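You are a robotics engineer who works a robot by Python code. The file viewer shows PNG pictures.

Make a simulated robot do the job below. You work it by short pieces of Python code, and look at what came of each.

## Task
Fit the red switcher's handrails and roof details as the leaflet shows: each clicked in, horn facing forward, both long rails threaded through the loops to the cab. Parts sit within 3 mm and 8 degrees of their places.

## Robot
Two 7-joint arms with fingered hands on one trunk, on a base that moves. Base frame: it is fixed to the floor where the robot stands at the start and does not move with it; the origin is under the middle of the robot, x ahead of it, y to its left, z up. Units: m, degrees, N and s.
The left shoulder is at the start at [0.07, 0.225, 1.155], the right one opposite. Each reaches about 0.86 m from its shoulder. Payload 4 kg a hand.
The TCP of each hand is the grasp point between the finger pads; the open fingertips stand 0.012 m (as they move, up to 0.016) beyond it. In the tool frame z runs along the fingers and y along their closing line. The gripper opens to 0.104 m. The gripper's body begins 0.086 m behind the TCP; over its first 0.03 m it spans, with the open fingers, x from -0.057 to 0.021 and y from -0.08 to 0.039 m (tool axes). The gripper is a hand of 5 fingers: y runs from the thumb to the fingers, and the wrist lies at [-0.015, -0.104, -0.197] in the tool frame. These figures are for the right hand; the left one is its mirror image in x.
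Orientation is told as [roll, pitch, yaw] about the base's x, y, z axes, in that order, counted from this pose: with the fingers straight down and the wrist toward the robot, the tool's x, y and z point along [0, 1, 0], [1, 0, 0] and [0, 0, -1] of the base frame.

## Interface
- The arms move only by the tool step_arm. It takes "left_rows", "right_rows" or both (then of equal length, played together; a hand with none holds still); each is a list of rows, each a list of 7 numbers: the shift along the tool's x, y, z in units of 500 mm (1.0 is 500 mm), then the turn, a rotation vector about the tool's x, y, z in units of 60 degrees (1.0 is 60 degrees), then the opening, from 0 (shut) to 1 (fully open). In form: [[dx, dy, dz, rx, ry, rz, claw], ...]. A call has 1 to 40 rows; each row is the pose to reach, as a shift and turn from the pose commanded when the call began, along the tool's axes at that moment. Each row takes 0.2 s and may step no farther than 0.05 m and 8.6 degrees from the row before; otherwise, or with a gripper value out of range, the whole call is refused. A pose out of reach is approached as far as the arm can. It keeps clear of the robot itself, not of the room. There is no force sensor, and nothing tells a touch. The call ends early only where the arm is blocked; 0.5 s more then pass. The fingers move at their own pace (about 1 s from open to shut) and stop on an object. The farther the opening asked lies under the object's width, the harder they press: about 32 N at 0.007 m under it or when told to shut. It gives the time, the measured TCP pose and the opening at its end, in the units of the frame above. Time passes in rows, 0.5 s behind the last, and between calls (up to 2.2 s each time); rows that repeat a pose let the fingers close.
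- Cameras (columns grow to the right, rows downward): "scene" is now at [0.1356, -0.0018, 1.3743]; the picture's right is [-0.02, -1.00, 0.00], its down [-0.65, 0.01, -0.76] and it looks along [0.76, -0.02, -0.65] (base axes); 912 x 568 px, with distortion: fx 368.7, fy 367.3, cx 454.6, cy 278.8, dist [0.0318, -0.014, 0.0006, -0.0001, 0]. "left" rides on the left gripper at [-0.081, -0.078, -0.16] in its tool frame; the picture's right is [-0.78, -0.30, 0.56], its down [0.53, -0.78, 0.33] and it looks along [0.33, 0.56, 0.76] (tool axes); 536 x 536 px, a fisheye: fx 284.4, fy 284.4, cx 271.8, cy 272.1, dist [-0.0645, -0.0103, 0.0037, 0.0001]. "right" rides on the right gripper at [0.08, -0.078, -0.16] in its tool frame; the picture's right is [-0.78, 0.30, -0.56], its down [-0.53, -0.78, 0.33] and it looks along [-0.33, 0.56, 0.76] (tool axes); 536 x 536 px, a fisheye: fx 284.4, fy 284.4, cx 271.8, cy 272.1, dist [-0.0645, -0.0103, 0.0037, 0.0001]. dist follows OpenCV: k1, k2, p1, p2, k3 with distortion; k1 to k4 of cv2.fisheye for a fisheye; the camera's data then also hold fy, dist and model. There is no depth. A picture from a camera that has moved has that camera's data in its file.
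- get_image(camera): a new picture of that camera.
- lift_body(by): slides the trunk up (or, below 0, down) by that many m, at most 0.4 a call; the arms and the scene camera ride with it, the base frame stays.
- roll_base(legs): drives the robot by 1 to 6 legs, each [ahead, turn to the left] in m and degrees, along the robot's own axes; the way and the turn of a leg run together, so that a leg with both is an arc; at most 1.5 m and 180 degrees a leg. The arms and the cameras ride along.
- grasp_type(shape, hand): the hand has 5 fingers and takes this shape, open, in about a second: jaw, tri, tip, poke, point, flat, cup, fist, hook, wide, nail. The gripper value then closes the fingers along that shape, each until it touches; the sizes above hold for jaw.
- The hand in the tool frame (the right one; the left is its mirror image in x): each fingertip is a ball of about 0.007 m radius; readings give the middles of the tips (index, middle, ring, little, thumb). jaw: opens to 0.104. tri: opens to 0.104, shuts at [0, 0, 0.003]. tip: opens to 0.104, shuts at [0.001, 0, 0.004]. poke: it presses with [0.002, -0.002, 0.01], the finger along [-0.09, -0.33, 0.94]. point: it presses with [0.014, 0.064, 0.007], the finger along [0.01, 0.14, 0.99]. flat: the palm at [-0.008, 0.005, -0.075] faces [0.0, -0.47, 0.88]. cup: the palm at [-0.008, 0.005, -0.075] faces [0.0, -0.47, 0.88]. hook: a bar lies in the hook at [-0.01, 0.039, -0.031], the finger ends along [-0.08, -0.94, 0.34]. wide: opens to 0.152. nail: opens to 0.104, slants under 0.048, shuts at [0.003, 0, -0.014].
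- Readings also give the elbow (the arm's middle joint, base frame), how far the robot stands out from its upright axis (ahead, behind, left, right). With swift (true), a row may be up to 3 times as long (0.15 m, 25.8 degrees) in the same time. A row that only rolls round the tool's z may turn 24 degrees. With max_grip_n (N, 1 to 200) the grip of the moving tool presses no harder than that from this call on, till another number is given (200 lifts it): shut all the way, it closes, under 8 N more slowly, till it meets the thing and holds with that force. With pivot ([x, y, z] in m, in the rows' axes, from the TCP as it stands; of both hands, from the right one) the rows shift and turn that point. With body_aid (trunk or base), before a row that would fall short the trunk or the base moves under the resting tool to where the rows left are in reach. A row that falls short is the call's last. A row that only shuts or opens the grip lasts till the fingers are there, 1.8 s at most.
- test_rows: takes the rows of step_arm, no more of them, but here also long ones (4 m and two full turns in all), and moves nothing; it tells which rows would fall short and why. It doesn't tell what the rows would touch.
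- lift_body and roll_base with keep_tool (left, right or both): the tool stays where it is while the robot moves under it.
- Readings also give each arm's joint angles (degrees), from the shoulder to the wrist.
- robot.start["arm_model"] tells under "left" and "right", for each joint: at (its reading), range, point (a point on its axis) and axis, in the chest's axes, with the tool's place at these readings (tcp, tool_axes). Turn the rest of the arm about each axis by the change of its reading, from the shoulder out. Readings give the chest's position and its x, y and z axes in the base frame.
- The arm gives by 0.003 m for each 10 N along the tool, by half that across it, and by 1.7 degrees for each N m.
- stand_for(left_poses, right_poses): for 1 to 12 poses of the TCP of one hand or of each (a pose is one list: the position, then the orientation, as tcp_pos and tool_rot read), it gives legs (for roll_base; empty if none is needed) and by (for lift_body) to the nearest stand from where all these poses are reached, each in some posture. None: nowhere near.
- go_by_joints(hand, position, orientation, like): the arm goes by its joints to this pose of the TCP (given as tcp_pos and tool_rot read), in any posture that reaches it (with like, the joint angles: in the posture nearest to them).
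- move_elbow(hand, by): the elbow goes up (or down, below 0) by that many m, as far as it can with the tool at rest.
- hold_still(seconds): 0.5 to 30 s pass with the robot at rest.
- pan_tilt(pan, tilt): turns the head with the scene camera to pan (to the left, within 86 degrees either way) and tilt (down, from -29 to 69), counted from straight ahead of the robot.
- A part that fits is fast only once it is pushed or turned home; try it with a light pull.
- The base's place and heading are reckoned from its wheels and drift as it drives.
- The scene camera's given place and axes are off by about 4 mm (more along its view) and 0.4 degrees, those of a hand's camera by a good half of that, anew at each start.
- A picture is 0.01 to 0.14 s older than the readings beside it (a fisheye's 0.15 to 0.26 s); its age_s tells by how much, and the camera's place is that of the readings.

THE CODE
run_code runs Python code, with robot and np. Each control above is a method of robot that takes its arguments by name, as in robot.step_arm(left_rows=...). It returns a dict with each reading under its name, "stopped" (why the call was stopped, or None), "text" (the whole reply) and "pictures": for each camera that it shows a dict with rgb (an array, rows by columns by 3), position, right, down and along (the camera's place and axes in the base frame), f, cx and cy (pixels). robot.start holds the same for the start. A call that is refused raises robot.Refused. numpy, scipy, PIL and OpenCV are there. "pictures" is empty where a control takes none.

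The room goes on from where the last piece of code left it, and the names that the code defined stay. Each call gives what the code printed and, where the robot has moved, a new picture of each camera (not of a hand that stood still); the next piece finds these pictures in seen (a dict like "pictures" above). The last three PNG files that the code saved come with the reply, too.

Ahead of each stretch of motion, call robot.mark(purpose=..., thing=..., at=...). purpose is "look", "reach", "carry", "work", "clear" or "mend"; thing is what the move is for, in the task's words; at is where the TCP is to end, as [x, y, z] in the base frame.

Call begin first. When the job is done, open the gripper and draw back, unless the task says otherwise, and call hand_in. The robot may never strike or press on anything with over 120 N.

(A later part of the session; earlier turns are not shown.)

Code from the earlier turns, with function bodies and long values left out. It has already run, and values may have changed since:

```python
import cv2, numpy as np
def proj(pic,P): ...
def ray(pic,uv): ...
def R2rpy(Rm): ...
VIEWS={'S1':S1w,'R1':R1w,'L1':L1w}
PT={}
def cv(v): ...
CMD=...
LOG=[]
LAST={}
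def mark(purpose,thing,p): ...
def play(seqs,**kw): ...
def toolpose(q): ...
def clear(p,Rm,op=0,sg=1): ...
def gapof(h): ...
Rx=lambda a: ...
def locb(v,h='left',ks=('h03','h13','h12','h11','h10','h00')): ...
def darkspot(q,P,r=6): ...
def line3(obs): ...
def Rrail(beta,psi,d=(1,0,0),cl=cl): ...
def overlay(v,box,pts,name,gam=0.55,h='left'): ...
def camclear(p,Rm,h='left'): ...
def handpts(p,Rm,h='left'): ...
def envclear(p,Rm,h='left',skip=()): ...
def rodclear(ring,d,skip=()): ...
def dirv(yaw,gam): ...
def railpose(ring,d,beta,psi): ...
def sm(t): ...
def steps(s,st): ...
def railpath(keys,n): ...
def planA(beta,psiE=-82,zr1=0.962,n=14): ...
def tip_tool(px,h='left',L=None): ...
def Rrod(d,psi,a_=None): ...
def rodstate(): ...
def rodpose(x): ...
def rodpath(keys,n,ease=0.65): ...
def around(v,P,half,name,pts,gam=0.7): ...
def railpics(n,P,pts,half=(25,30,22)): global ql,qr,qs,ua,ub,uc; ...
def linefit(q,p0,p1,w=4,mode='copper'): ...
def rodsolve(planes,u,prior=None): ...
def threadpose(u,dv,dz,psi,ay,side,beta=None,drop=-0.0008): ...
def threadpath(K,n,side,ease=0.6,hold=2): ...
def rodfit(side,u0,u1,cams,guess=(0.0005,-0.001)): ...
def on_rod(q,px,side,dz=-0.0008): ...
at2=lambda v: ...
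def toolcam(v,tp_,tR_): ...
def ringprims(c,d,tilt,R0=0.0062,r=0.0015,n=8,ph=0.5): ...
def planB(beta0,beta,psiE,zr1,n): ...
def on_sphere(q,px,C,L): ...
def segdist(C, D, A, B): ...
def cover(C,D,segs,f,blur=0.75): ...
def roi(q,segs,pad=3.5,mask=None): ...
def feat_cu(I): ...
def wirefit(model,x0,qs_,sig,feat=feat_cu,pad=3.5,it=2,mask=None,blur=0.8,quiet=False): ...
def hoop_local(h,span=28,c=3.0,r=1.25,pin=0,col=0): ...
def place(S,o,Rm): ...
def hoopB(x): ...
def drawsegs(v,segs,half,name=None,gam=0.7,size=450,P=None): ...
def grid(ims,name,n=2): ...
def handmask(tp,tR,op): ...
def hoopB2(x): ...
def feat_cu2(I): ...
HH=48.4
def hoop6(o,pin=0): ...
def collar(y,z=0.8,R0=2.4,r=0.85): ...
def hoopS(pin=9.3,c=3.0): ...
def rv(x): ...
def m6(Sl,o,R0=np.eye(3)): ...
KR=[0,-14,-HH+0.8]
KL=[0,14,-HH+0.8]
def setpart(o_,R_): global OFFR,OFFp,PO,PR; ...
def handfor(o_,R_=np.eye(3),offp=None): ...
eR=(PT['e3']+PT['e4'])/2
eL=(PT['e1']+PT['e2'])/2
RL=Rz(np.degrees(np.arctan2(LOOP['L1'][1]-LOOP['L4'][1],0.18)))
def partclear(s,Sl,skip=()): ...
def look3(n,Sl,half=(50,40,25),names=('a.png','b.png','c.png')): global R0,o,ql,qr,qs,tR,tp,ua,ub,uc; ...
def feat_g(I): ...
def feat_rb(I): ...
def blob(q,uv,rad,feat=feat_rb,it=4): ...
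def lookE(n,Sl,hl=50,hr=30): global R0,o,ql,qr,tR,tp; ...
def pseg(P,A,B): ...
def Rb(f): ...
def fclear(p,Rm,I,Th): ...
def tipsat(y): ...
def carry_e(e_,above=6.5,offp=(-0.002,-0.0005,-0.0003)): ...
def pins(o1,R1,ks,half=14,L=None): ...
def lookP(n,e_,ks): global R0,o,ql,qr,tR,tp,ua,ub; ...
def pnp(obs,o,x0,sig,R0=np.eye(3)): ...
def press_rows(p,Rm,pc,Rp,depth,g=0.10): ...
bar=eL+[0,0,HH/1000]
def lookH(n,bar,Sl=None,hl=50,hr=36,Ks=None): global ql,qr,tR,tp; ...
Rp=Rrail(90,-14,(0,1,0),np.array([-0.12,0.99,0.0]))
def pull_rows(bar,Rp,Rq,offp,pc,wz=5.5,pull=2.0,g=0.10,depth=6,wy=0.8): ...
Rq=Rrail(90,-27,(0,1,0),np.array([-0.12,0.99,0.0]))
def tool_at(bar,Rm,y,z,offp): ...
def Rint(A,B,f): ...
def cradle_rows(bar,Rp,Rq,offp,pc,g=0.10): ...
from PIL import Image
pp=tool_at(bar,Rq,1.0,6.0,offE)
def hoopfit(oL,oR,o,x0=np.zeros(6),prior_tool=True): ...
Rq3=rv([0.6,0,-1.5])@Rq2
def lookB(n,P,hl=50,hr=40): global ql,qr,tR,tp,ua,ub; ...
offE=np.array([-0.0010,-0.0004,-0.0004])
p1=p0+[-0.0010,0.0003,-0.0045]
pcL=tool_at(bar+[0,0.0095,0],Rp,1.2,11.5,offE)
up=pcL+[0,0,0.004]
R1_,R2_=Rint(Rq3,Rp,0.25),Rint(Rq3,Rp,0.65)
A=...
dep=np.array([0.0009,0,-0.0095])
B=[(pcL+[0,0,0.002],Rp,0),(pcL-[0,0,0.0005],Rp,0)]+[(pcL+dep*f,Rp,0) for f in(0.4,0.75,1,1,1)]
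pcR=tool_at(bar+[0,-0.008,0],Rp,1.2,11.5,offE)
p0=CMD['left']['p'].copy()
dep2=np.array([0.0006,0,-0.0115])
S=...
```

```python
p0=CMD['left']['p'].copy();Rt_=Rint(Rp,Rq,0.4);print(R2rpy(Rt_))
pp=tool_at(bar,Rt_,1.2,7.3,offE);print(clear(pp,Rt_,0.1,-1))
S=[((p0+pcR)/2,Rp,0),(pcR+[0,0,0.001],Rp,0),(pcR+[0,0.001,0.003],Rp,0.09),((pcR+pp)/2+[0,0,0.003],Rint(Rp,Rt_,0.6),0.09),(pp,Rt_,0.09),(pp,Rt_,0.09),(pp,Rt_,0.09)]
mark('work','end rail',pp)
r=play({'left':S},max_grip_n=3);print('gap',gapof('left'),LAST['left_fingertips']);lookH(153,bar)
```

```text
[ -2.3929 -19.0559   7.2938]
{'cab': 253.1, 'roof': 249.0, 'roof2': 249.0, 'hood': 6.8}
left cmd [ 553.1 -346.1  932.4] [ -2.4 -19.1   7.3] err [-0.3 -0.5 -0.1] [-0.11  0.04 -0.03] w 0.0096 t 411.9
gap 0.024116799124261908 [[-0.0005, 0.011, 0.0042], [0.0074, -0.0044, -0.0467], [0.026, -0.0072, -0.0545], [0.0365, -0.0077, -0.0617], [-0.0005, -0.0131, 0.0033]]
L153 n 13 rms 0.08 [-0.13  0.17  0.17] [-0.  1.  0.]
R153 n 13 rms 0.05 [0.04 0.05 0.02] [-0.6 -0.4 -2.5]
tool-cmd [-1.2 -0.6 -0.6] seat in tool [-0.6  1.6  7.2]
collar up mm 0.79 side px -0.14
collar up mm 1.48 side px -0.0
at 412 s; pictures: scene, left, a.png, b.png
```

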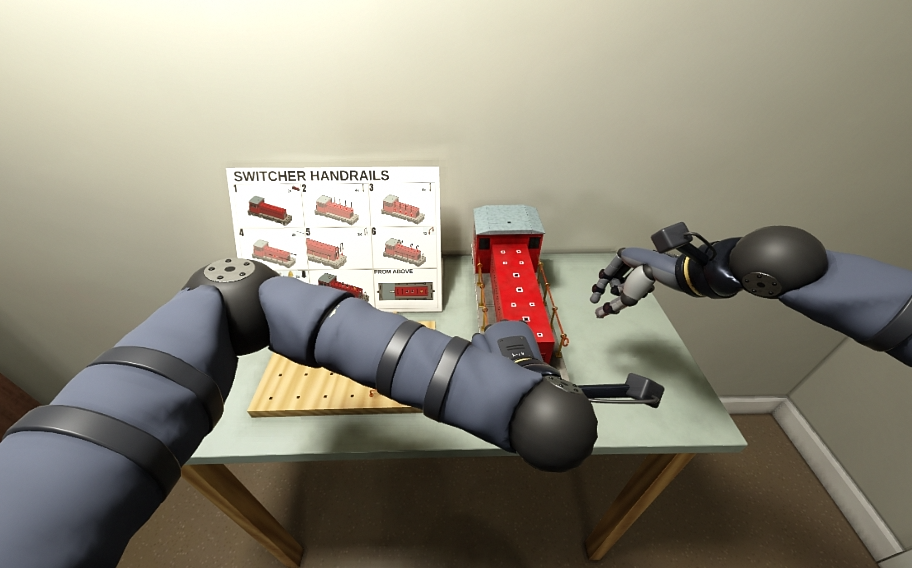

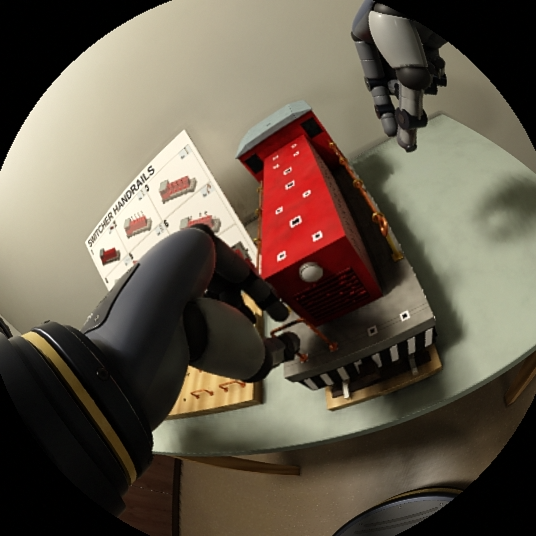

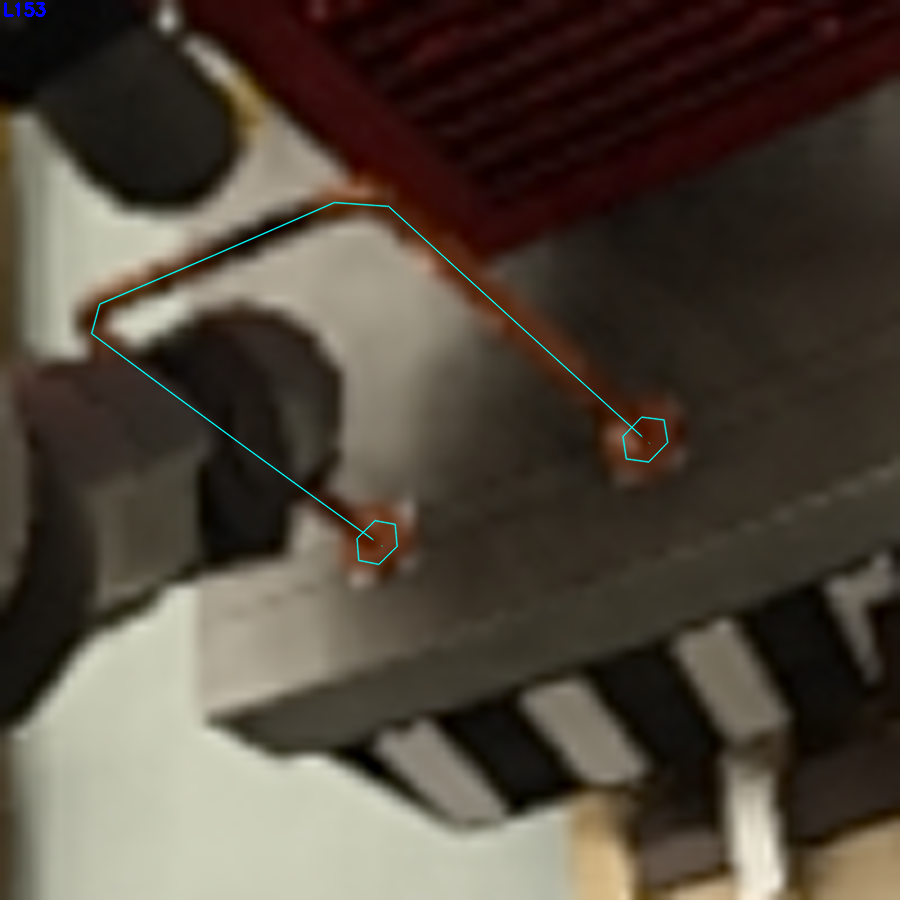

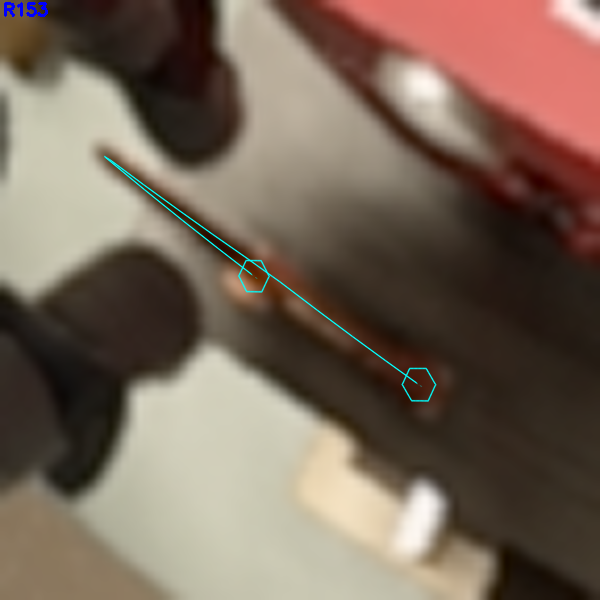

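```python
pp2=pp+[0.0004,0,0]
S=[(pp2,Rt_,0)]*4+[(pp2+[0,0,z/1000],Rt_,0) for z in(0.8,1.7,2.5,2.5,2.5)]
mark('work','end rail',pp2+[0,0,0.0025])
r=play({'left':S},max_grip_n=2.5);print('gap',gapof('left'),LAST['left_fingertips']);lookH(154,bar)
```

```text
left cmd [ 553.5 -346.1  934.9] [ -2.4 -19.1   7.3] err [-0.7  1.2 -0.9] [-0.04  0.25 -0.1 ] w 0.0 t 414.1
gap 0.013121356637177421 [[-0.0027, 0.0058, 0.0044], [0.0082, -0.0038, -0.0504], [0.0249, -0.0068, -0.0598], [0.0358, -0.0067, -0.0659], [0.0001, -0.007, 0.0037]]
L154 n 13 rms 0.08 [-0.05  0.04  0.01] [ 0.9 -0.2  0.4]
R154 n 13 rms 0.05 [-0.    0.14 -0.04] [-0.6 -0.1 -2.6]
tool-cmd [-0.8  0.1 -1.4] seat in tool [-1.1  0.1  8.5]
collar up mm 1.95 side px -0.63
collar up mm 2.72 side px -0.37
at 414 s; pictures: scene, left, a.png, b.png
```

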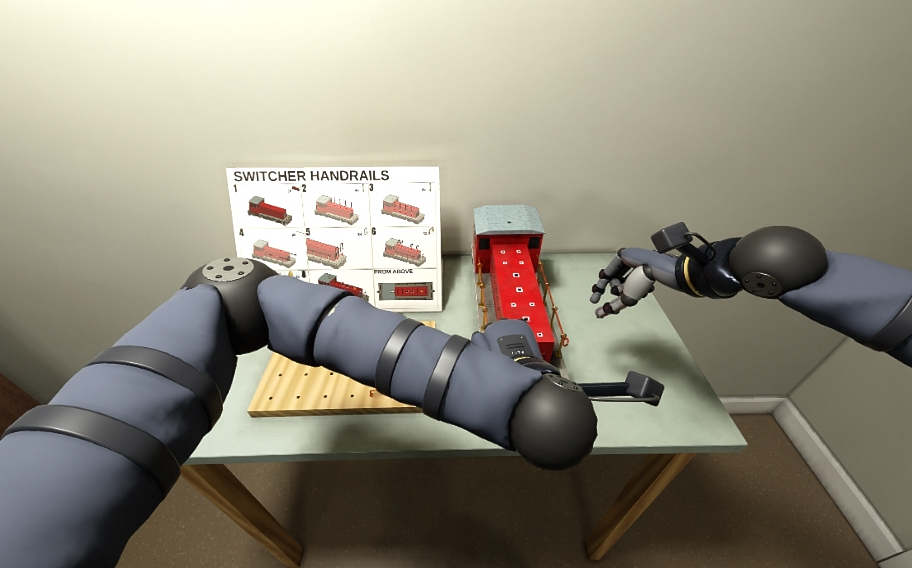

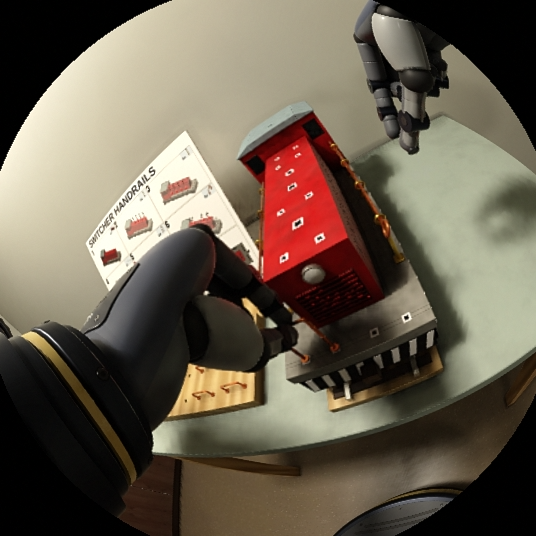

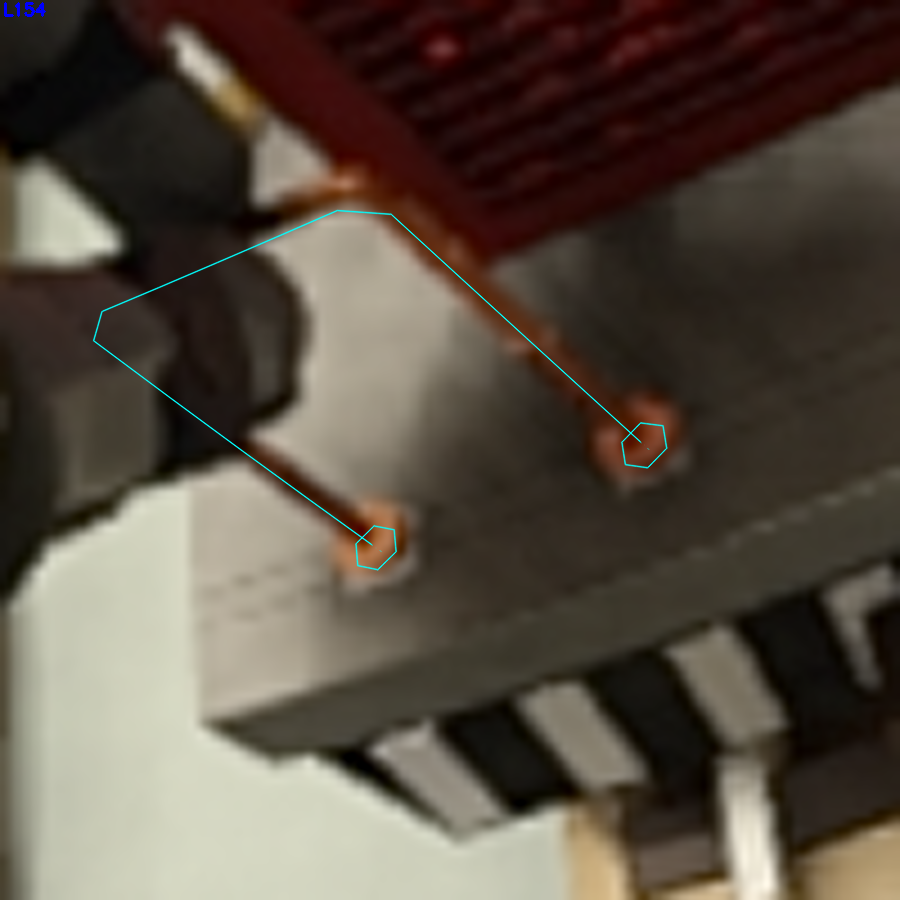

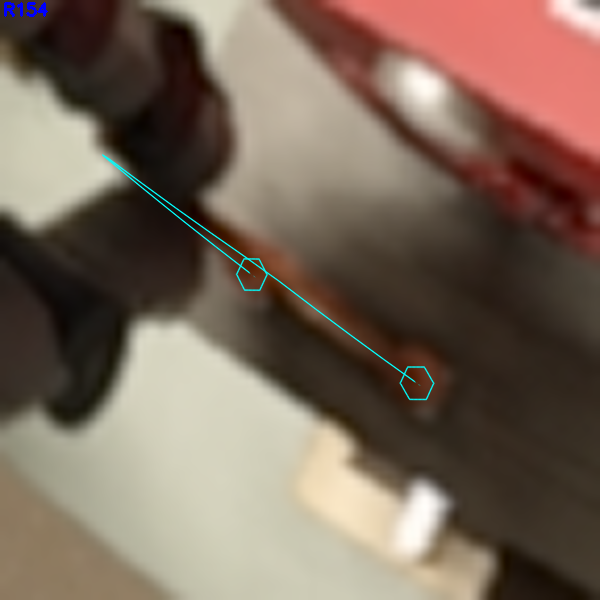

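```python
S=[(pp2+[0,0,z/1000],Rt_,0) for z in(3.5,4.5,5.5,5.5,5.5)]
mark('work','end rail',pp2+[0,0,0.0055])
r=play({'left':S},max_grip_n=2.5);print('gap',gapof('left'),LAST['left_fingertips']);lookH(155,bar)
```

```text
left cmd [ 553.5 -346.1  937.9] [ -2.4 -19.1   7.3] err [ 0.7  1.  -1.2] [-0.04  0.25 -0.1 ] w 0.0 t 415.2
gap 0.013121356637177421 [[-0.0027, 0.0058, 0.0044], [0.0082, -0.0038, -0.0504], [0.0249, -0.0068, -0.0598], [0.0358, -0.0067, -0.0659], [0.0001, -0.007, 0.0037]]
L155 n 13 rms 0.05 [0.   0.14 0.13] [-0.  -1.1 -0.3]
R155 n 13 rms 0.05 [ 0.01  0.15 -0.03] [-0.7 -0.  -2.6]
tool-cmd [-0.4 -0.2 -1.5] seat in tool [-0.7 -1.2 11.1]
collar up mm 4.41 side px -0.81
collar up mm 5.19 side px -0.67
at 415 s; pictures: scene, a.png, b.png
```

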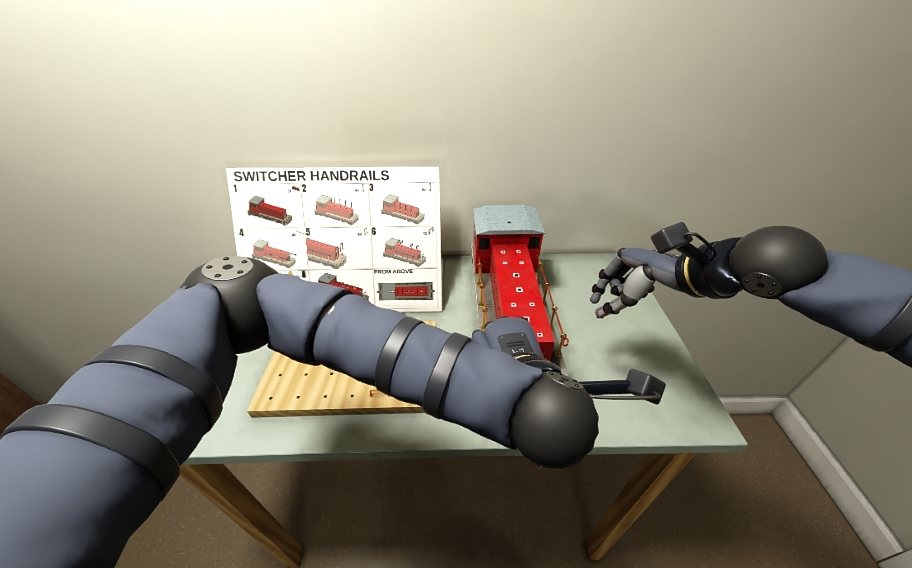

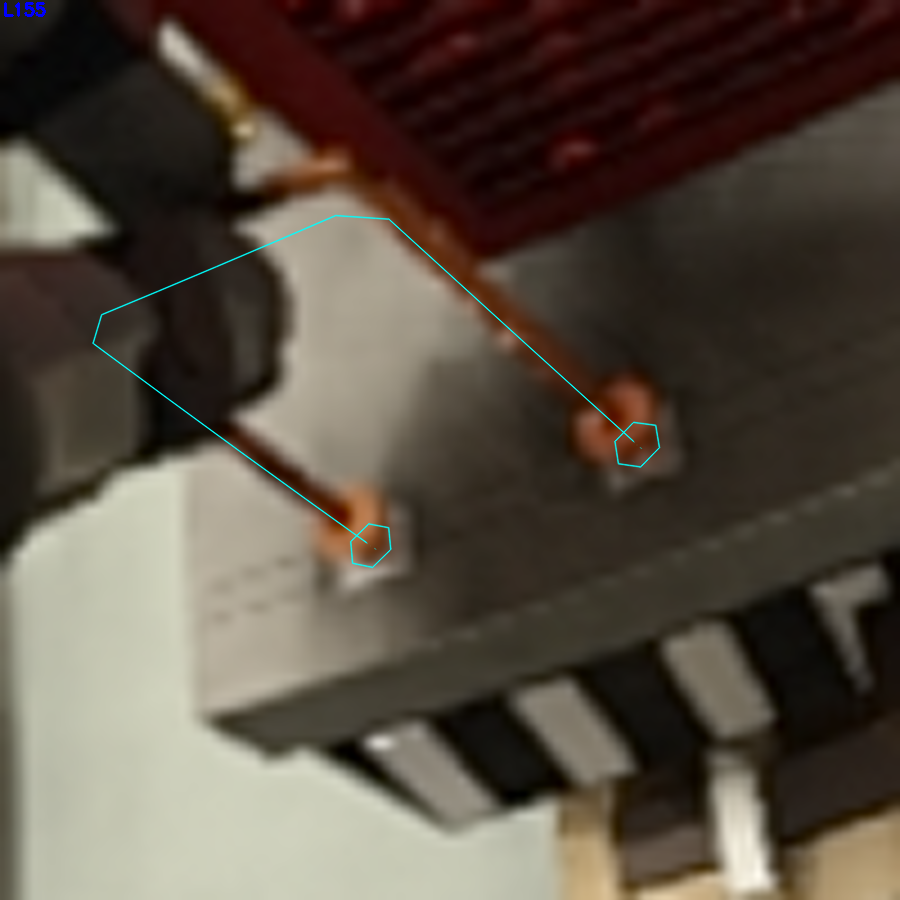

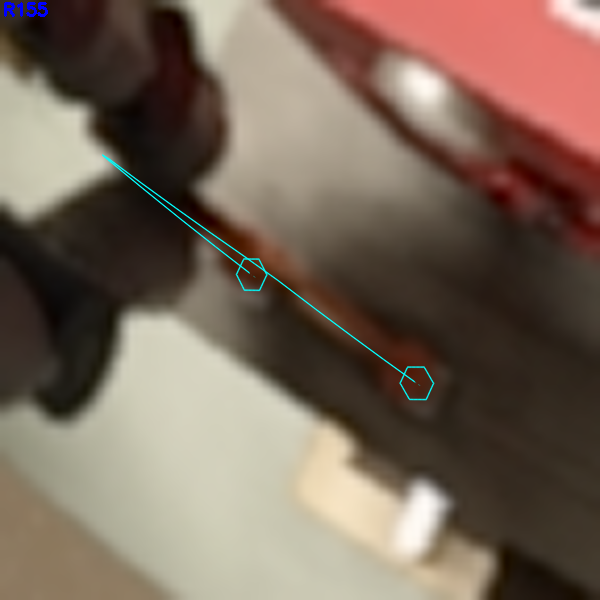

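```python
qs=cv('S121');qr=cv('R155');ql=cv('L153')
# leaflet corners from the scene camera and the right camera
def tri2(l):
    A=np.zeros((3,3));b=np.zeros(3)
    for q,uv in l:
        d=ray(q,np.array(uv,float))[0];M=np.eye(3)-np.outer(d,d);A+=M;b+=M@q['position']
    return np.linalg.solve(A,b)
qr0=cv('R145');ql0=cv('L145')
TRc=tri2([(qs,(439,166)),(qr0,(186.5,57.5)),(ql0,(201,143))]);BRc=tri2([(qs,(442,311)),(qr0,(135,226))]);TLc=tri2([(qs,(226,167)),(ql0,(97.5,247.5))])
print(TRc,BRc,TLc)
ex=TRc-TLc;ey=BRc-TRc
def rect(q,box,s=4000):
    a0,b0,a1,b1=box;W_=int((a1-a0)*np.linalg.norm(ex)*s);H_=int((b1-b0)*np.linalg.norm(ey)*s)
    A,B=np.meshgrid(np.linspace(a0,a1,W_),np.linspace(b0,b1,H_));P=TLc+A[...,None]*ex+B[...,None]*ey
    uv=proj(q,P.reshape(-1,3)).reshape(H_,W_,2).astype(np.float32)
    return cv2.remap(q['f32'].astype(np.float32),uv[...,0],uv[...,1],cv2.INTER_CUBIC)
sc=[]
for k in VIEWS:
    try: q=cv(k)
    except: q=VIEWS[k]
    P=TLc+0.52*ex+0.55*ey
    if (P-q['position'])@q['along']<0.02: continue
    a,b,c=proj(q,np.array([P,P+ex*0.01,P+ey*0.01]))
    if not(10<a[0]<q['f32'].shape[1]-10 and 10<a[1]<q['f32'].shape[0]-10): continue
    im=rect(q,(0.35,0.42,0.66,0.68),600);J=np.stack([(b-a)/np.linalg.norm(ex)/10,(c-a)/np.linalg.norm(ey)/10]);sv=np.linalg.svd(J)[1]
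    sc.append((round(float(np.sqrt(sv[0]*sv[1])),2),k,round(float((im.min(2)>110).mean()),2)))
sc=sorted([s for s in sc if s[2]>0.55],reverse=True);print(sc[:30])
```

```text
[ 0.9414 -0.2445  1.0623] [ 0.7891 -0.2424  0.8103] [0.9464 0.1727 1.0636]
[(1.1, 'L95', 0.74), (1.09, 'L94', 0.77), (1.08, 'L93', 0.74), (0.89, 'L80', 0.69), (0.88, 'L117', 0.78), (0.87, 'L119', 0.8), (0.87, 'L118', 0.78), (0.86, 'L79', 0.59), (0.84, 'L50', 0.78), (0.83, 'L49', 0.8), (0.82, 'R26', 0.82), (0.82, 'R25', 0.81), (0.81, 'R31', 0.79), (0.81, 'R30', 0.82), (0.81, 'L121', 0.78), (0.81, 'L120', 0.78), (0.81, 'L112', 0.79), (0.81, 'L111', 0.78), (0.8, 'L110', 0.8), (0.79, 'L55', 0.81), (0.79, 'L54', 0.81), (0.78, 'L73', 0.78), (0.77, 'L76', 0.77), (0.77, 'L75', 0.78), (0.77, 'L74', 0.77), (0.75, 'R8', 0.84), (0.73, 'R9', 0.84), (0.73, 'R3', 0.84), (0.73, 'L44', 0.78), (0.73, 'L43', 0.78)]
at 415 s; pictures: none, as the robot has not moved
```

```python
def getq(k):
    try: return cv(k)
    except: return VIEWS[k]
def ranked(box,minb=0.6):
    out=[]
    for k in VIEWS:
        q=getq(k);P=TLc+(box[0]+box[2])/2*ex+(box[1]+box[3])/2*ey
        if (P-q['position'])@q['along']<0.02: continue
        a,b,c=proj(q,np.array([P,P+ex*0.01,P+ey*0.01]))
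        if not(10<a[0]<q['f32'].shape[1]-10 and 10<a[1]<q['f32'].shape[0]-10): continue
        im=rect(q,box,600);J=np.stack([(b-a)/np.linalg.norm(ex)/10,(c-a)/np.linalg.norm(ey)/10]);sv=np.linalg.svd(J)[1]
        if (im.min(2)>110).mean()>minb: out.append((round(float(np.sqrt(sv[0]*sv[1])),2),k))
    return sorted(out,reverse=True)
def stack(box,n=24,s=6000,minb=0.6):
    rk=ranked(box,minb)[:n];ims=[rect(getq(k),box,s) for _,k in rk];ref=ims[0];acc=[]
    g0=cv2.GaussianBlur(ref.mean(2),(0,0),3)
    for im in ims:
        Wm=np.eye(3,dtype=np.float32)
        try:
            sh,_=cv2.phaseCorrelate(g0-g0.mean(),cv2.GaussianBlur(im.mean(2),(0,0),3)-im.mean());Wm[0,2],Wm[1,2]=sh
            cc,Wm=cv2.findTransformECC(g0,cv2.GaussianBlur(im.mean(2),(0,0),3),Wm,cv2.MOTION_HOMOGRAPHY,(3,80,1e-5),None,1)
        except: continue
        if cc<0.93: continue
        w=cv2.warpPerspective(im,Wm,ref.shape[1::-1],flags=cv2.INTER_CUBIC|cv2.WARP_INVERSE_MAP,borderMode=cv2.BORDER_REPLICATE);acc.append(w*(240/np.percentile(w.reshape(-1,3),80,axis=0)))
    m=np.mean(acc,0).astype(np.float32);print(len(acc),rk[:4]);m=m+1.5*(m-cv2.GaussianBlur(m,(0,0),s/1300))
    return np.clip(m,0,255).astype(np.uint8)
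Image.fromarray(stack((0.33,0.38,0.70,0.72))).save('a.png')
Image.fromarray(stack((0.64,0.66,1.0,1.0))).save('b.png')
Image.fromarray(stack((0.02,0.38,0.37,0.72))).save('c.png')
```

```text
2 [(1.09, 'L95'), (1.08, 'L94'), (1.08, 'L93'), (0.88, 'L80')]
17 [(1.33, 'L94'), (1.27, 'L95'), (1.26, 'L93'), (1.11, 'L80')]
20 [(0.8, 'L55'), (0.8, 'L54'), (0.78, 'R26'), (0.78, 'R25')]
at 415 s; pictures: a.png, b.png, c.png
```

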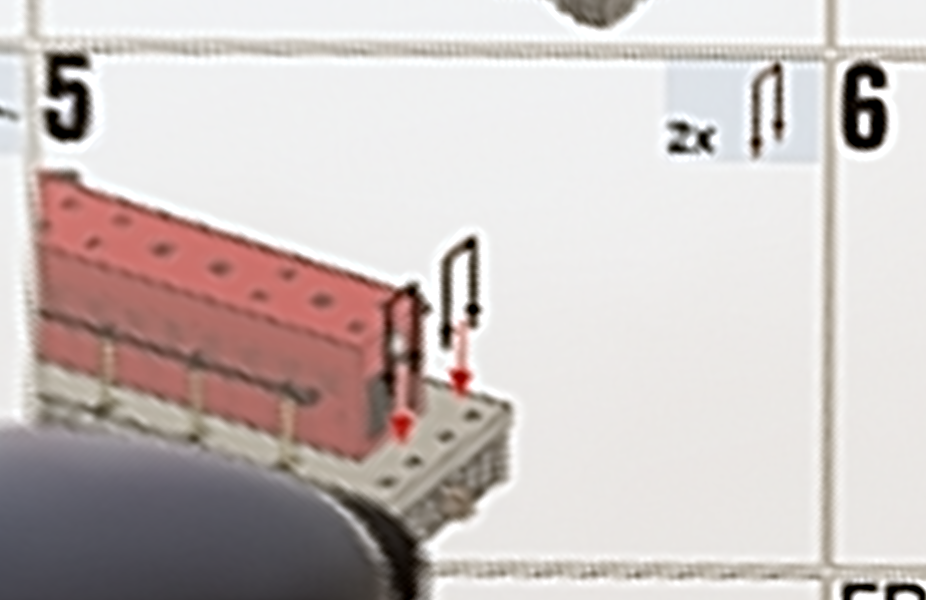

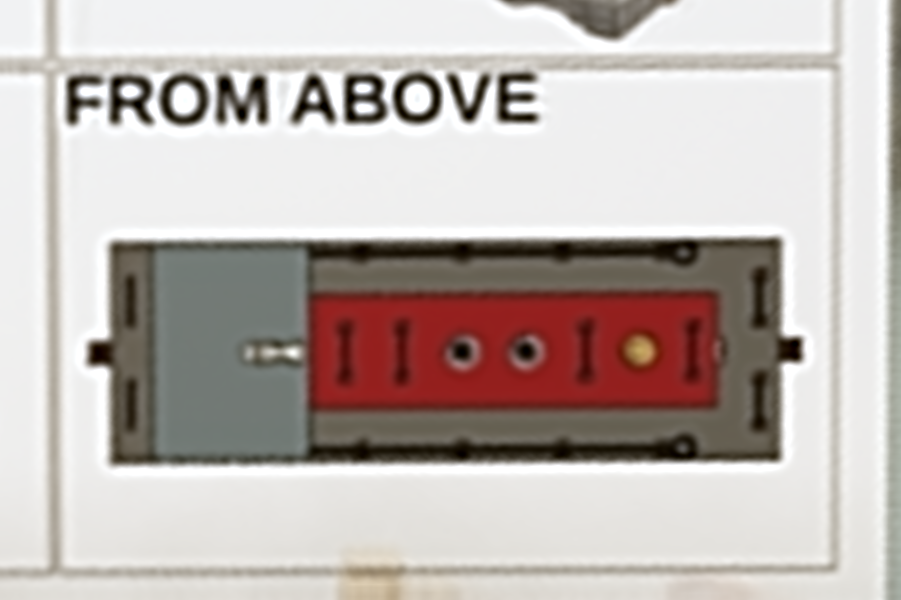

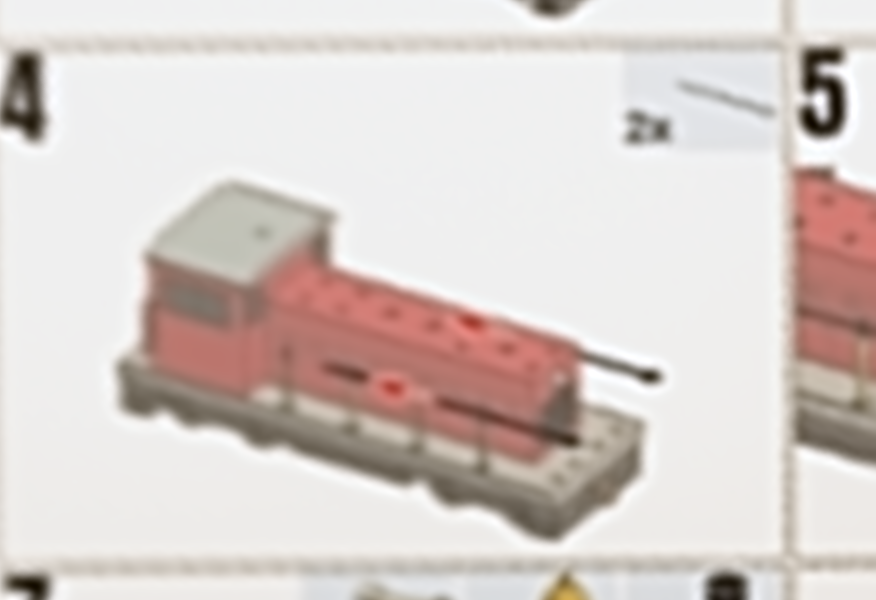

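```python
ims=[]
for n in range(121,137):
    v='L%d'%n;q=cv(v);c=VIEWS[v]['cmd'];tp_,tR_=toolpose(q)
    print(v,(c['p']*1000).round(1),R2rpy(c['R']).round(0),c['g'],((tp_-c['p'])*1000).round(1))
    if c['p'][1]<-0.39:
        im,_=drawsegs(v,[(PT[k]+d,PT[k]-d,0) for k in('e3','e4') for d in(np.array([0.006,0,0]),np.array([0,0.006,0]))],30,size=400,P=eR+[0,0,0.004]);ims.append(im)
while len(ims)%4: ims.append(ims[0]*0)
Image.fromarray(np.vstack([np.hstack(ims[i:i+4]) for i in range(0,len(ims),4)])).save('a.png')
for e in LOG[-50:-28]:
    h,cp,cR,p,Rm,j,t=e;print(h,t,(cp*1000).round(1),((p-cp)*1000).round(1))
```

```text
L121 [671.4 -31.8 896.4] [ -2. -25.   4.] 0 [-2.  -0.7 -4.5]
L122 [ 553.4 -408.   948.4] [ -3. -24.   5.] 0 [-1.9 -1.   0.6]
L123 [ 554.4 -406.   943.3] [ -3. -23.   6.] 0 [-1.8 -1.  -0.1]
L124 [ 553.9 -406.5  930.7] [ -3. -23.   6.] 0 [-0.9 -0.3 -0.1]
L125 [ 551.9 -407.6  931.9] [ -3. -23.   6.] 0 [-2.2 -0.9  3.1]
L126 [ 554.  -407.8  933.6] [ -3. -23.   6.] 0 [-2.  -0.  -0.5]
L127 [ 553.5 -408.   928. ] [ -1. -14.   4.] 0 [-2.1 -1.4  7.8]
L128 [ 554.1 -408.1  933.7] [ -1. -20.   4.] 0 [-1.3 -0.3 -0. ]
L129 [ 554.1 -408.1  949.7] [ -1. -20.   4.] 0 [-1.5 -0.3 -0.4]
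L130 [ 554.2 -408.1  943.3] [ -3. -20.   7.] 0 [-1.2 -0.4  0.3]
L131 [ 553.5 -408.   927.6] [ -3. -20.   7.] 0 [-1.   0.1  1.2]
L132 [ 553.5 -408.   930.9] [ -3. -20.   7.] 0 [-1.1 -1.  -0.5]
L133 [ 553.1 -407.8  931.3] [ -1. -14.   4.] 0 [-2.2 -1.3  5. ]
L134 [ 553.5 -407.9  930.6] [ -1. -20.   4.] 0.1 [-1.8 -1.7  0.4]
L135 [ 553.5 -407.9  931.9] [ -1. -20.   4.] 0 [-1.2 -1.3 -0.5]
L136 [ 555.  -346.6  947.7] [ -1. -19.   5.] 0 [-1.1 -1.2  0.3]
left 300.5 [672.  -32.2 871.5] [-1.4  1.5  0.5]
left 303.1 [672.9 -32.4 870.4] [-0.7  2.2  0.8]
left 304.8 [673.4 -32.4 895.4] [-0.8 -0.7  0. ]
left 308.9 [ 551.3 -409.5  947.6] [-1.3 -0.1  0.8]
left 309.9 [ 554.1 -406.1  942.6] [-0.7  0.8 -0.3]
left 311.5 [ 553.1 -406.4  935.6] [-0.7 -1.2 -0.5]
left 313.4 [ 553.1 -406.   925.8] [-0.6  1.5  1. ]
left 318.1 [683.6 -30.4 869.8] [-0.9 -0.3 -0.1]
left 319.5 [683.3 -31.8 865.9] [-0.8 -0.1 -0.6]
left 321.3 [683.8 -32.  853.4] [-0.3  0.2  0.7]
left 324.2 [671.6 -32.8 870.9] [-1.   0.6 -0.1]
left 325.9 [671.1 -31.8 871.4] [ 0.1  1.3 -1.2]
left 327.4 [671.4 -31.8 896.4] [-1.3  0.4 -2. ]
left 331.3 [ 553.4 -408.   948.4] [-1.6 -1.3  0.4]
left 332.4 [ 554.4 -406.   943.3] [-0.3 -1.4  0.2]
left 334.3 [ 553.9 -406.5  930.7] [-0.6  0.1  0.5]
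left 338.4 [ 551.9 -407.6  931.9] [-1.1  0.8  2.6]
left 342.7 [ 554.  -407.8  933.6] [-1.4  0.4 -0.1]
left 345.5 [ 553.4 -407.9  935.2] [ 0.1 -0.3 -1.6]
left 347.8 [ 553.5 -408.   928. ] [-1.3 -1.   7.5]
left 351.3 [ 554.1 -408.1  933.7] [-0.5  0.7 -0.6]
left 352.6 [ 554.1 -408.1  949.7] [-1.1 -0.6 -0.7]
at 415 s; pictures: a.png
```

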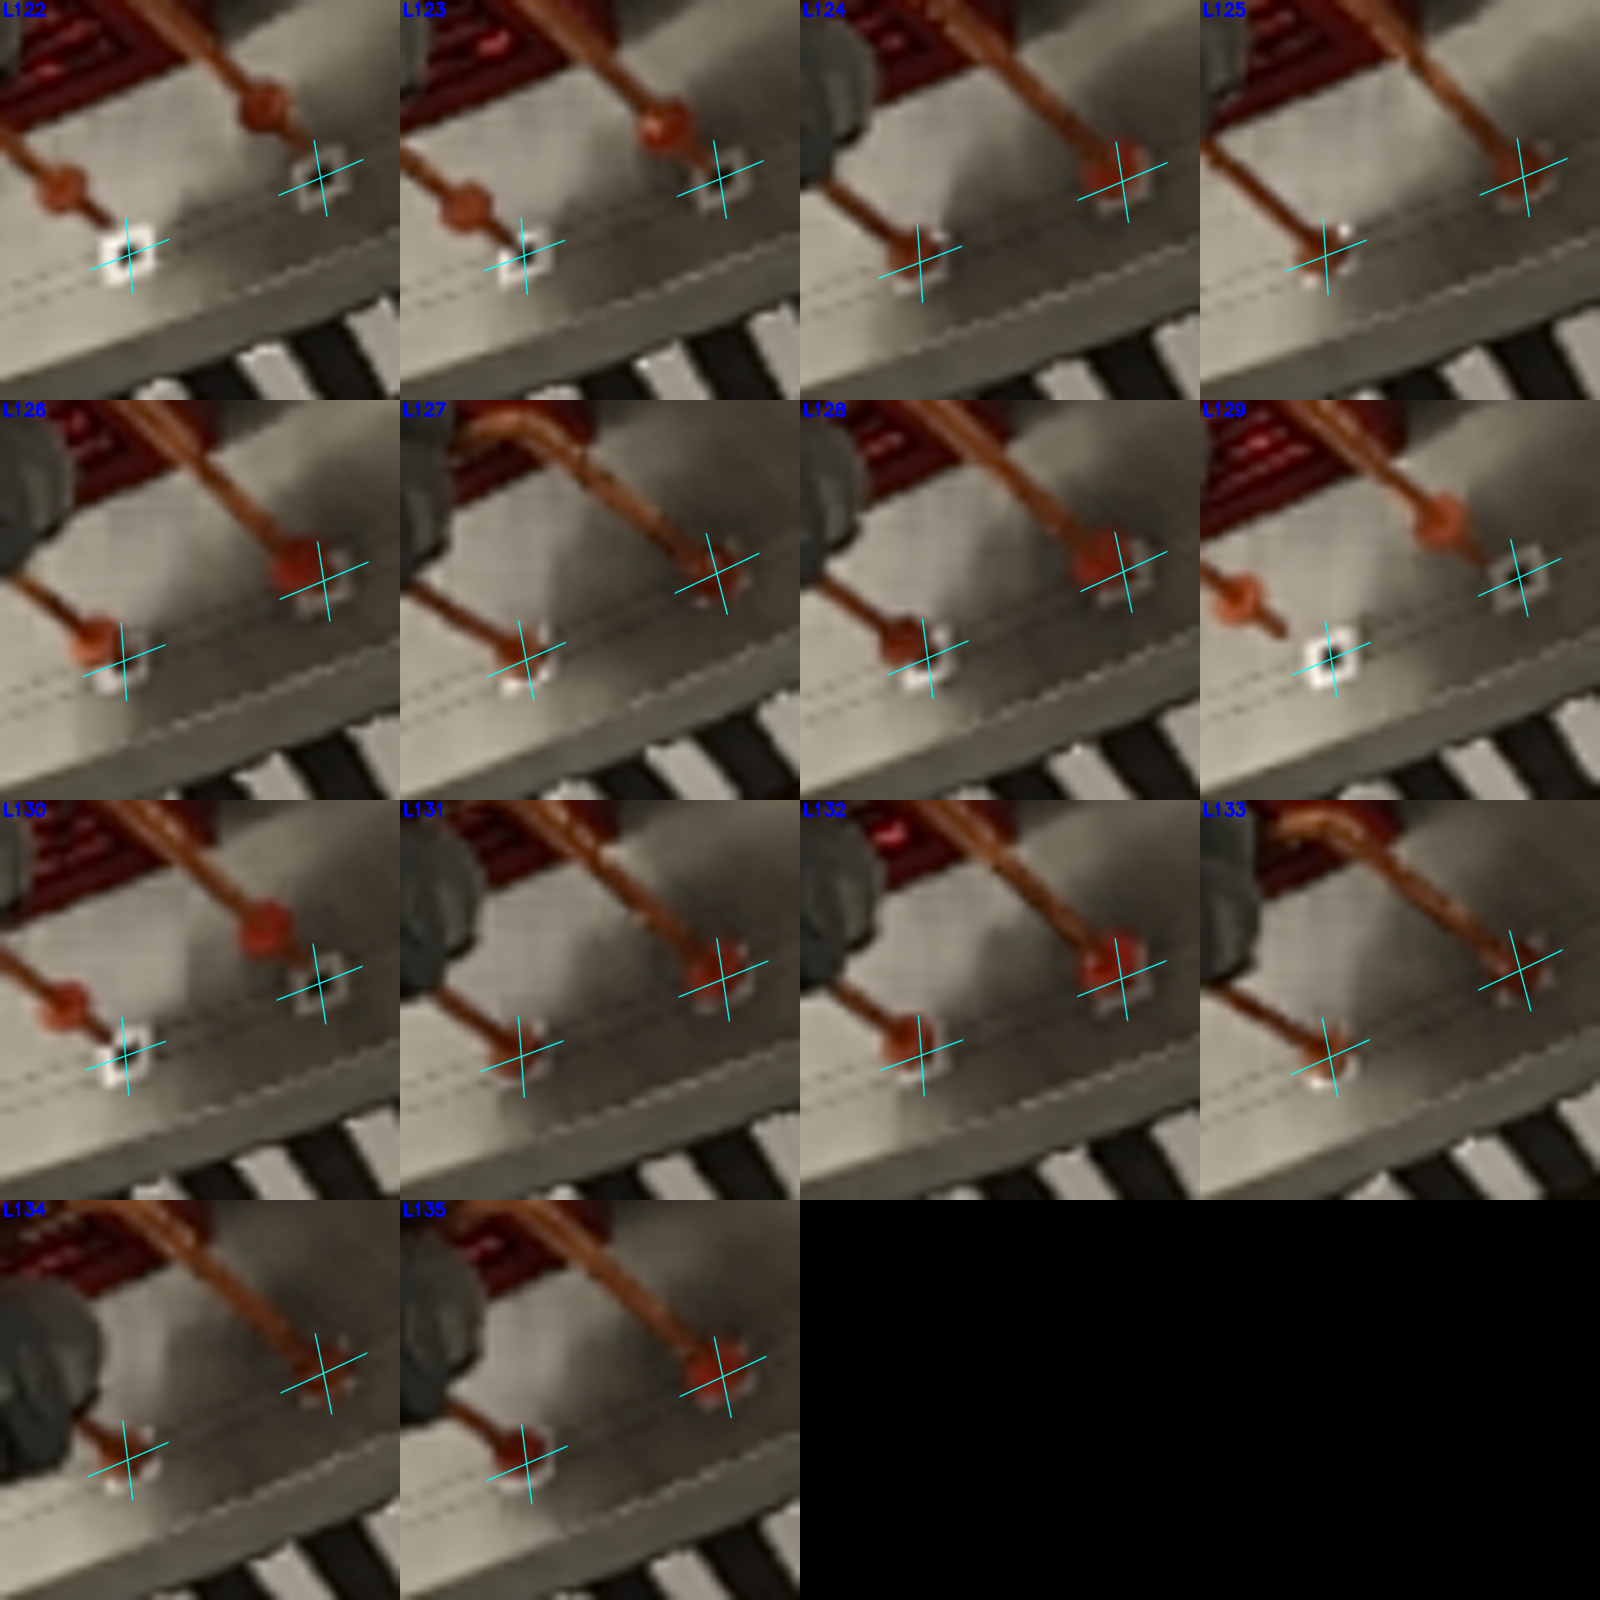

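```python
def colloff(v,e_):
    q=cv(v);b_=e_+[0,0,HH/1000];out=[]
    for K in(KL,KR):
        P=b_+RL@np.array(K)/1000;uv=blob(q,proj(q,P)[0],5,it=8);up=(proj(q,P+[0,0,0.001])[0]-proj(q,P)[0]);dd=uv-proj(q,P)[0]
        out+=[dd@up/(up@up),(dd[0]*up[1]-dd[1]*up[0])/np.linalg.norm(up)]
    return np.round(out,2)
lab={124:'pinch in',125:'PRESS10',126:'pulled',127:'PRESS25',128:'pulled',131:'pinch 3N',132:'pulled',133:'PRESS15',134:'OPEN',135:'pulled',138:'pinch in',139:'pinch 3N',140:'PRESS19',141:'pulled',144:'PRESS11',145:'cradle',151:'PRESS L',152:'PRESS R',153:'OPEN',154:'pulled',155:'pulled'}
for n,l in lab.items(): print(n,l.ljust(9),colloff('L%d'%n,eR if n<136 else eL))
```

```text
124 pinch in  [ 1.91 -0.36  2.56 -0.1 ]
125 PRESS10   [ 1.02 -0.12  1.04 -0.15]
126 pulled    [5.41 0.25 4.66 0.88]
127 PRESS25   [ 1.82 -0.37  0.5   0.29]
128 pulled    [4.77 0.02 4.48 0.86]
131 pinch 3N  [ 1.28 -0.16  2.08 -0.02]
132 pulled    [ 3.11 -0.51  3.39 -0.5 ]
133 PRESS15   [ 1.27 -0.45  0.62  0.14]
134 OPEN      [ 1.19 -0.34  0.33 -0.1 ]
135 pulled    [ 2.07 -0.7   1.71 -0.11]
138 pinch in  [ 1.69 -0.14  2.06 -0.22]
139 pinch 3N  [ 0.61 -0.12  1.43 -0.18]
140 PRESS19   [ 1.12 -0.25  1.01 -0.33]
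141 pulled    [ 2.75 -0.27  2.64  0.29]
144 PRESS11   [ 1.42 -0.57  0.81  0.27]
145 cradle    [ 2.14 -0.14  3.02  0.04]
151 PRESS L   [ 1.21 -0.1   1.72 -0.02]
152 PRESS R   [ 1.63 -0.21  1.22 -0.07]
153 OPEN      [ 0.76 -0.12  1.51 -0.02]
154 pulled    [ 1.93 -0.61  2.75 -0.39]
155 pulled    [ 4.39 -0.78  5.22 -0.69]
at 415 s; pictures: none, as the robot has not moved
```

```python
ims=[]
for v,k in [('R21','R3'),('R23','R3'),('R24','R3'),('R28','R2'),('R29','R2'),('R33','R1'),('R34','R1'),('L38','L4'),('L39','L4'),('L40','L4'),('L41','L4'),('L42','L4'),('L46','L3'),('L47','L3'),('L48','L3'),('L52','L2'),('L53','L2'),('R14','R4'),('R16','R4'),('R17','R4')]:
    q=cv(v);P=PT[k];tp_,_=toolpose(q)
    sq=[P+RL@np.array(a)/1000 for a in([5,5,2],[5,-5,2],[-5,-5,2],[-5,5,2])]
    im,_=drawsegs(v,[(sq[i],sq[(i+1)%4],0) for i in range(4)],14,size=364,P=P+[0,0,0.003],gam=0.55)
    cv2.putText(im,'z %.1f'%(tp_[2]*1000),(200,18),0,0.6,(255,255,0),2);ims.append(im)
Image.fromarray(np.vstack([np.hstack(ims[i:i+5]) for i in range(0,20,5)])).save('a.png')
```

```text
at 415 s; pictures: a.png
```

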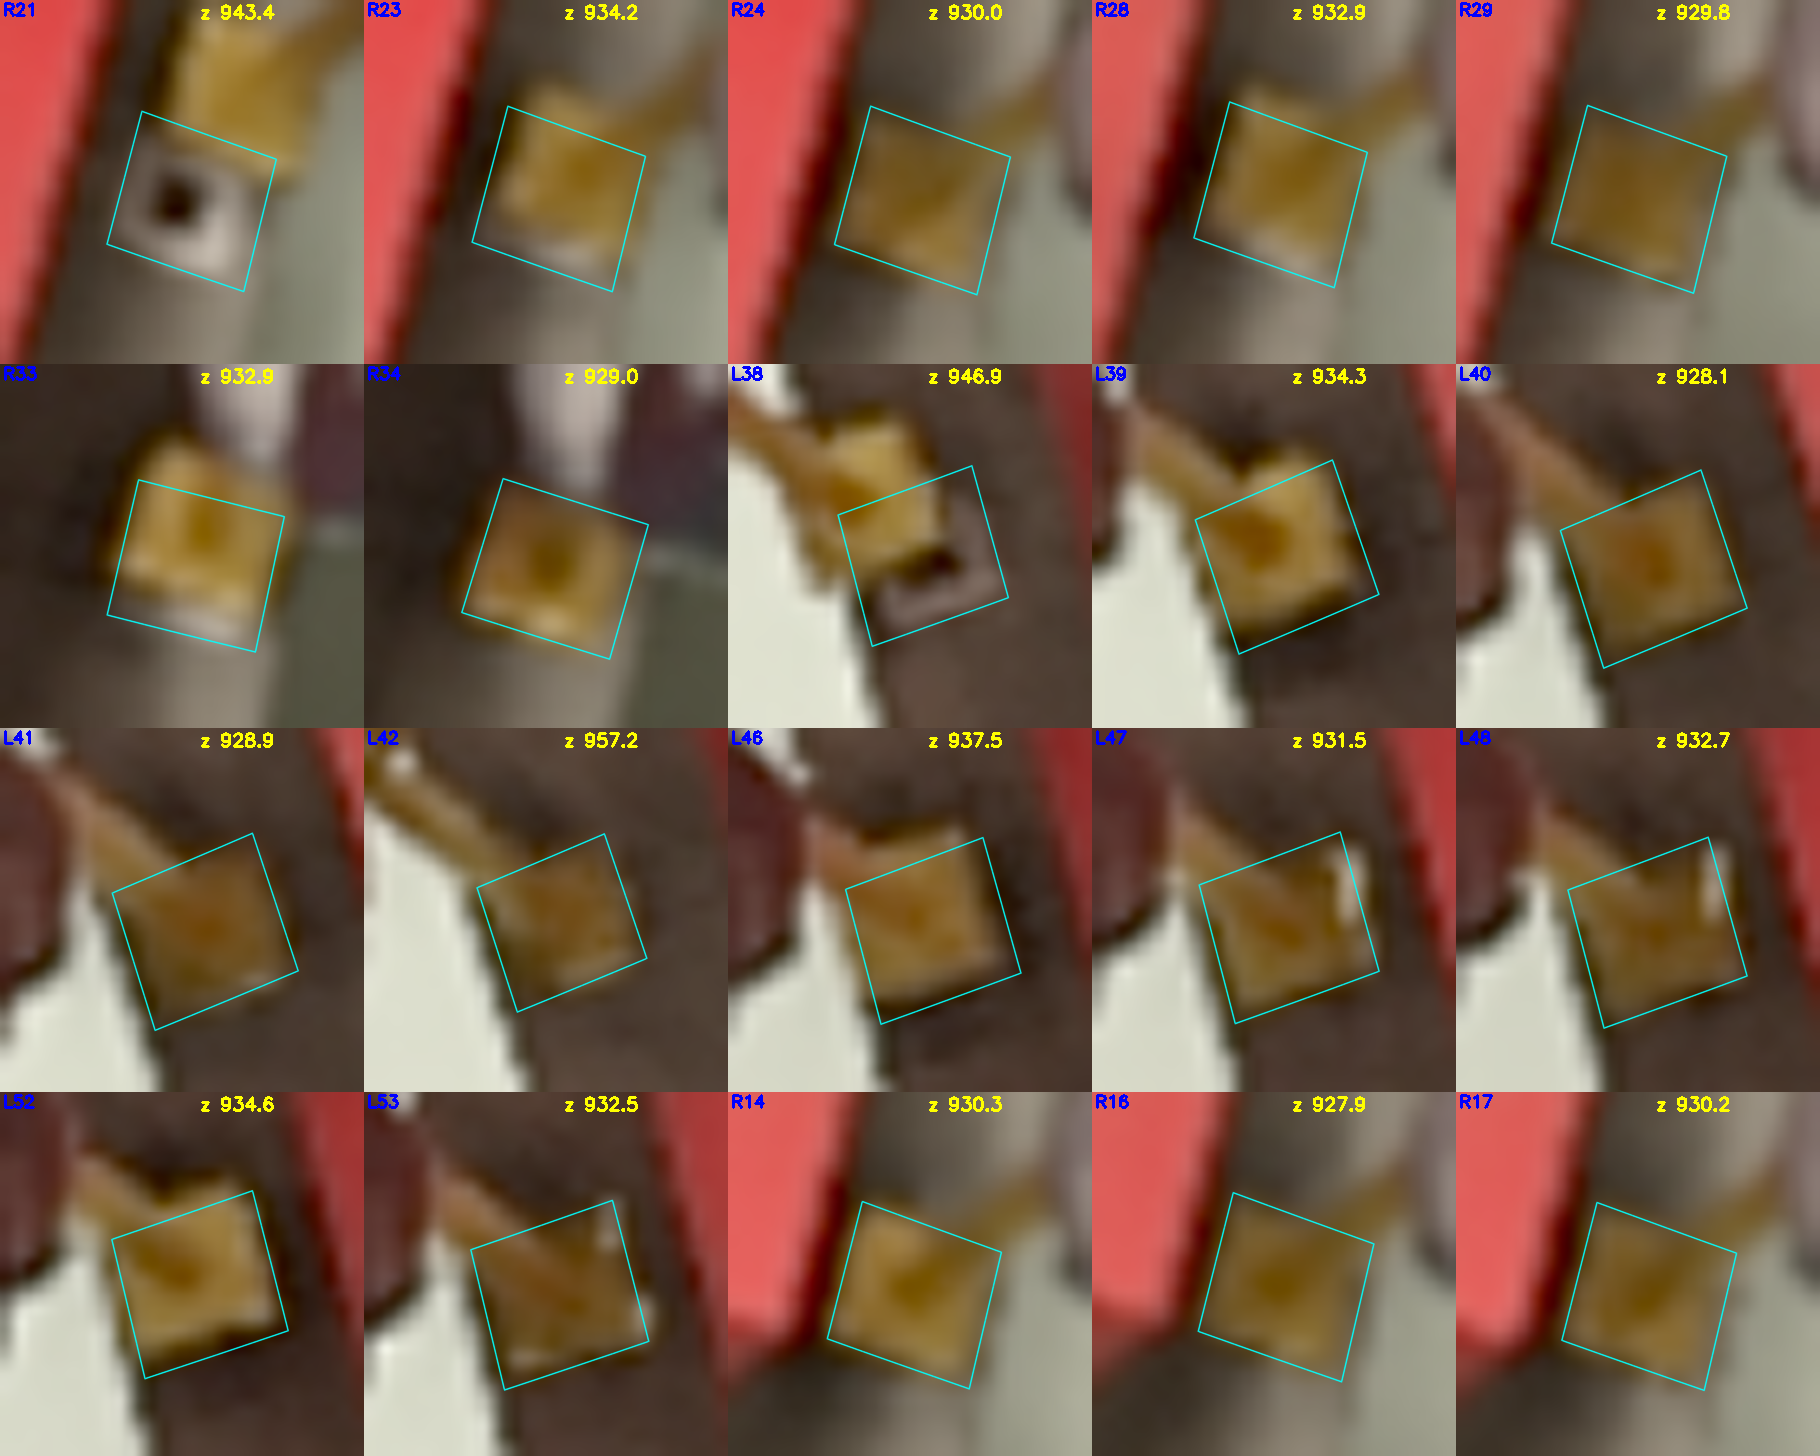

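```python
p0=CMD['left']['p'].copy();pu=p0+[-0.004,0.002,0.010]
mark('clear','end rail',pu)
S=[(p0-[0.0003,0,0.002],Rt_,0),(p0-[0.0003,0,0.002],Rt_,0.10),(p0-[0.0003,0,0.002],Rt_,0.10),(p0+[-0.002,0,0.004],Rt_,0.10),(pu,Rt_,0.10),(pu,Rt_,0.10)]
r=play({'left':S});lookH(156,bar);print(colloff('L156',eL))
```

```text
left cmd [ 549.5 -344.1  947.9] [ -2.4 -19.1   7.3] err [-0.8  0.8 -1.1] [-0.11  0.04 -0.03] w 0.0068 t 417.6
L156 n 13 rms 0.06 [-0.07  0.16  0.07] [ 0.9 -0.4 -3.4]
R156 n 13 rms 0.05 [-0.01  0.14 -0.02] [-0.7 -0.2 -3.2]
tool-cmd [ 0.5 -1.7 -5.1] seat in tool [-1.3 -0.4 18.1]
collar up mm 2.25 side px -0.32
collar up mm 3.21 side px -0.28
[ 2.22 -0.29  3.24 -0.29]
at 418 s; pictures: scene, left, a.png, b.png
```

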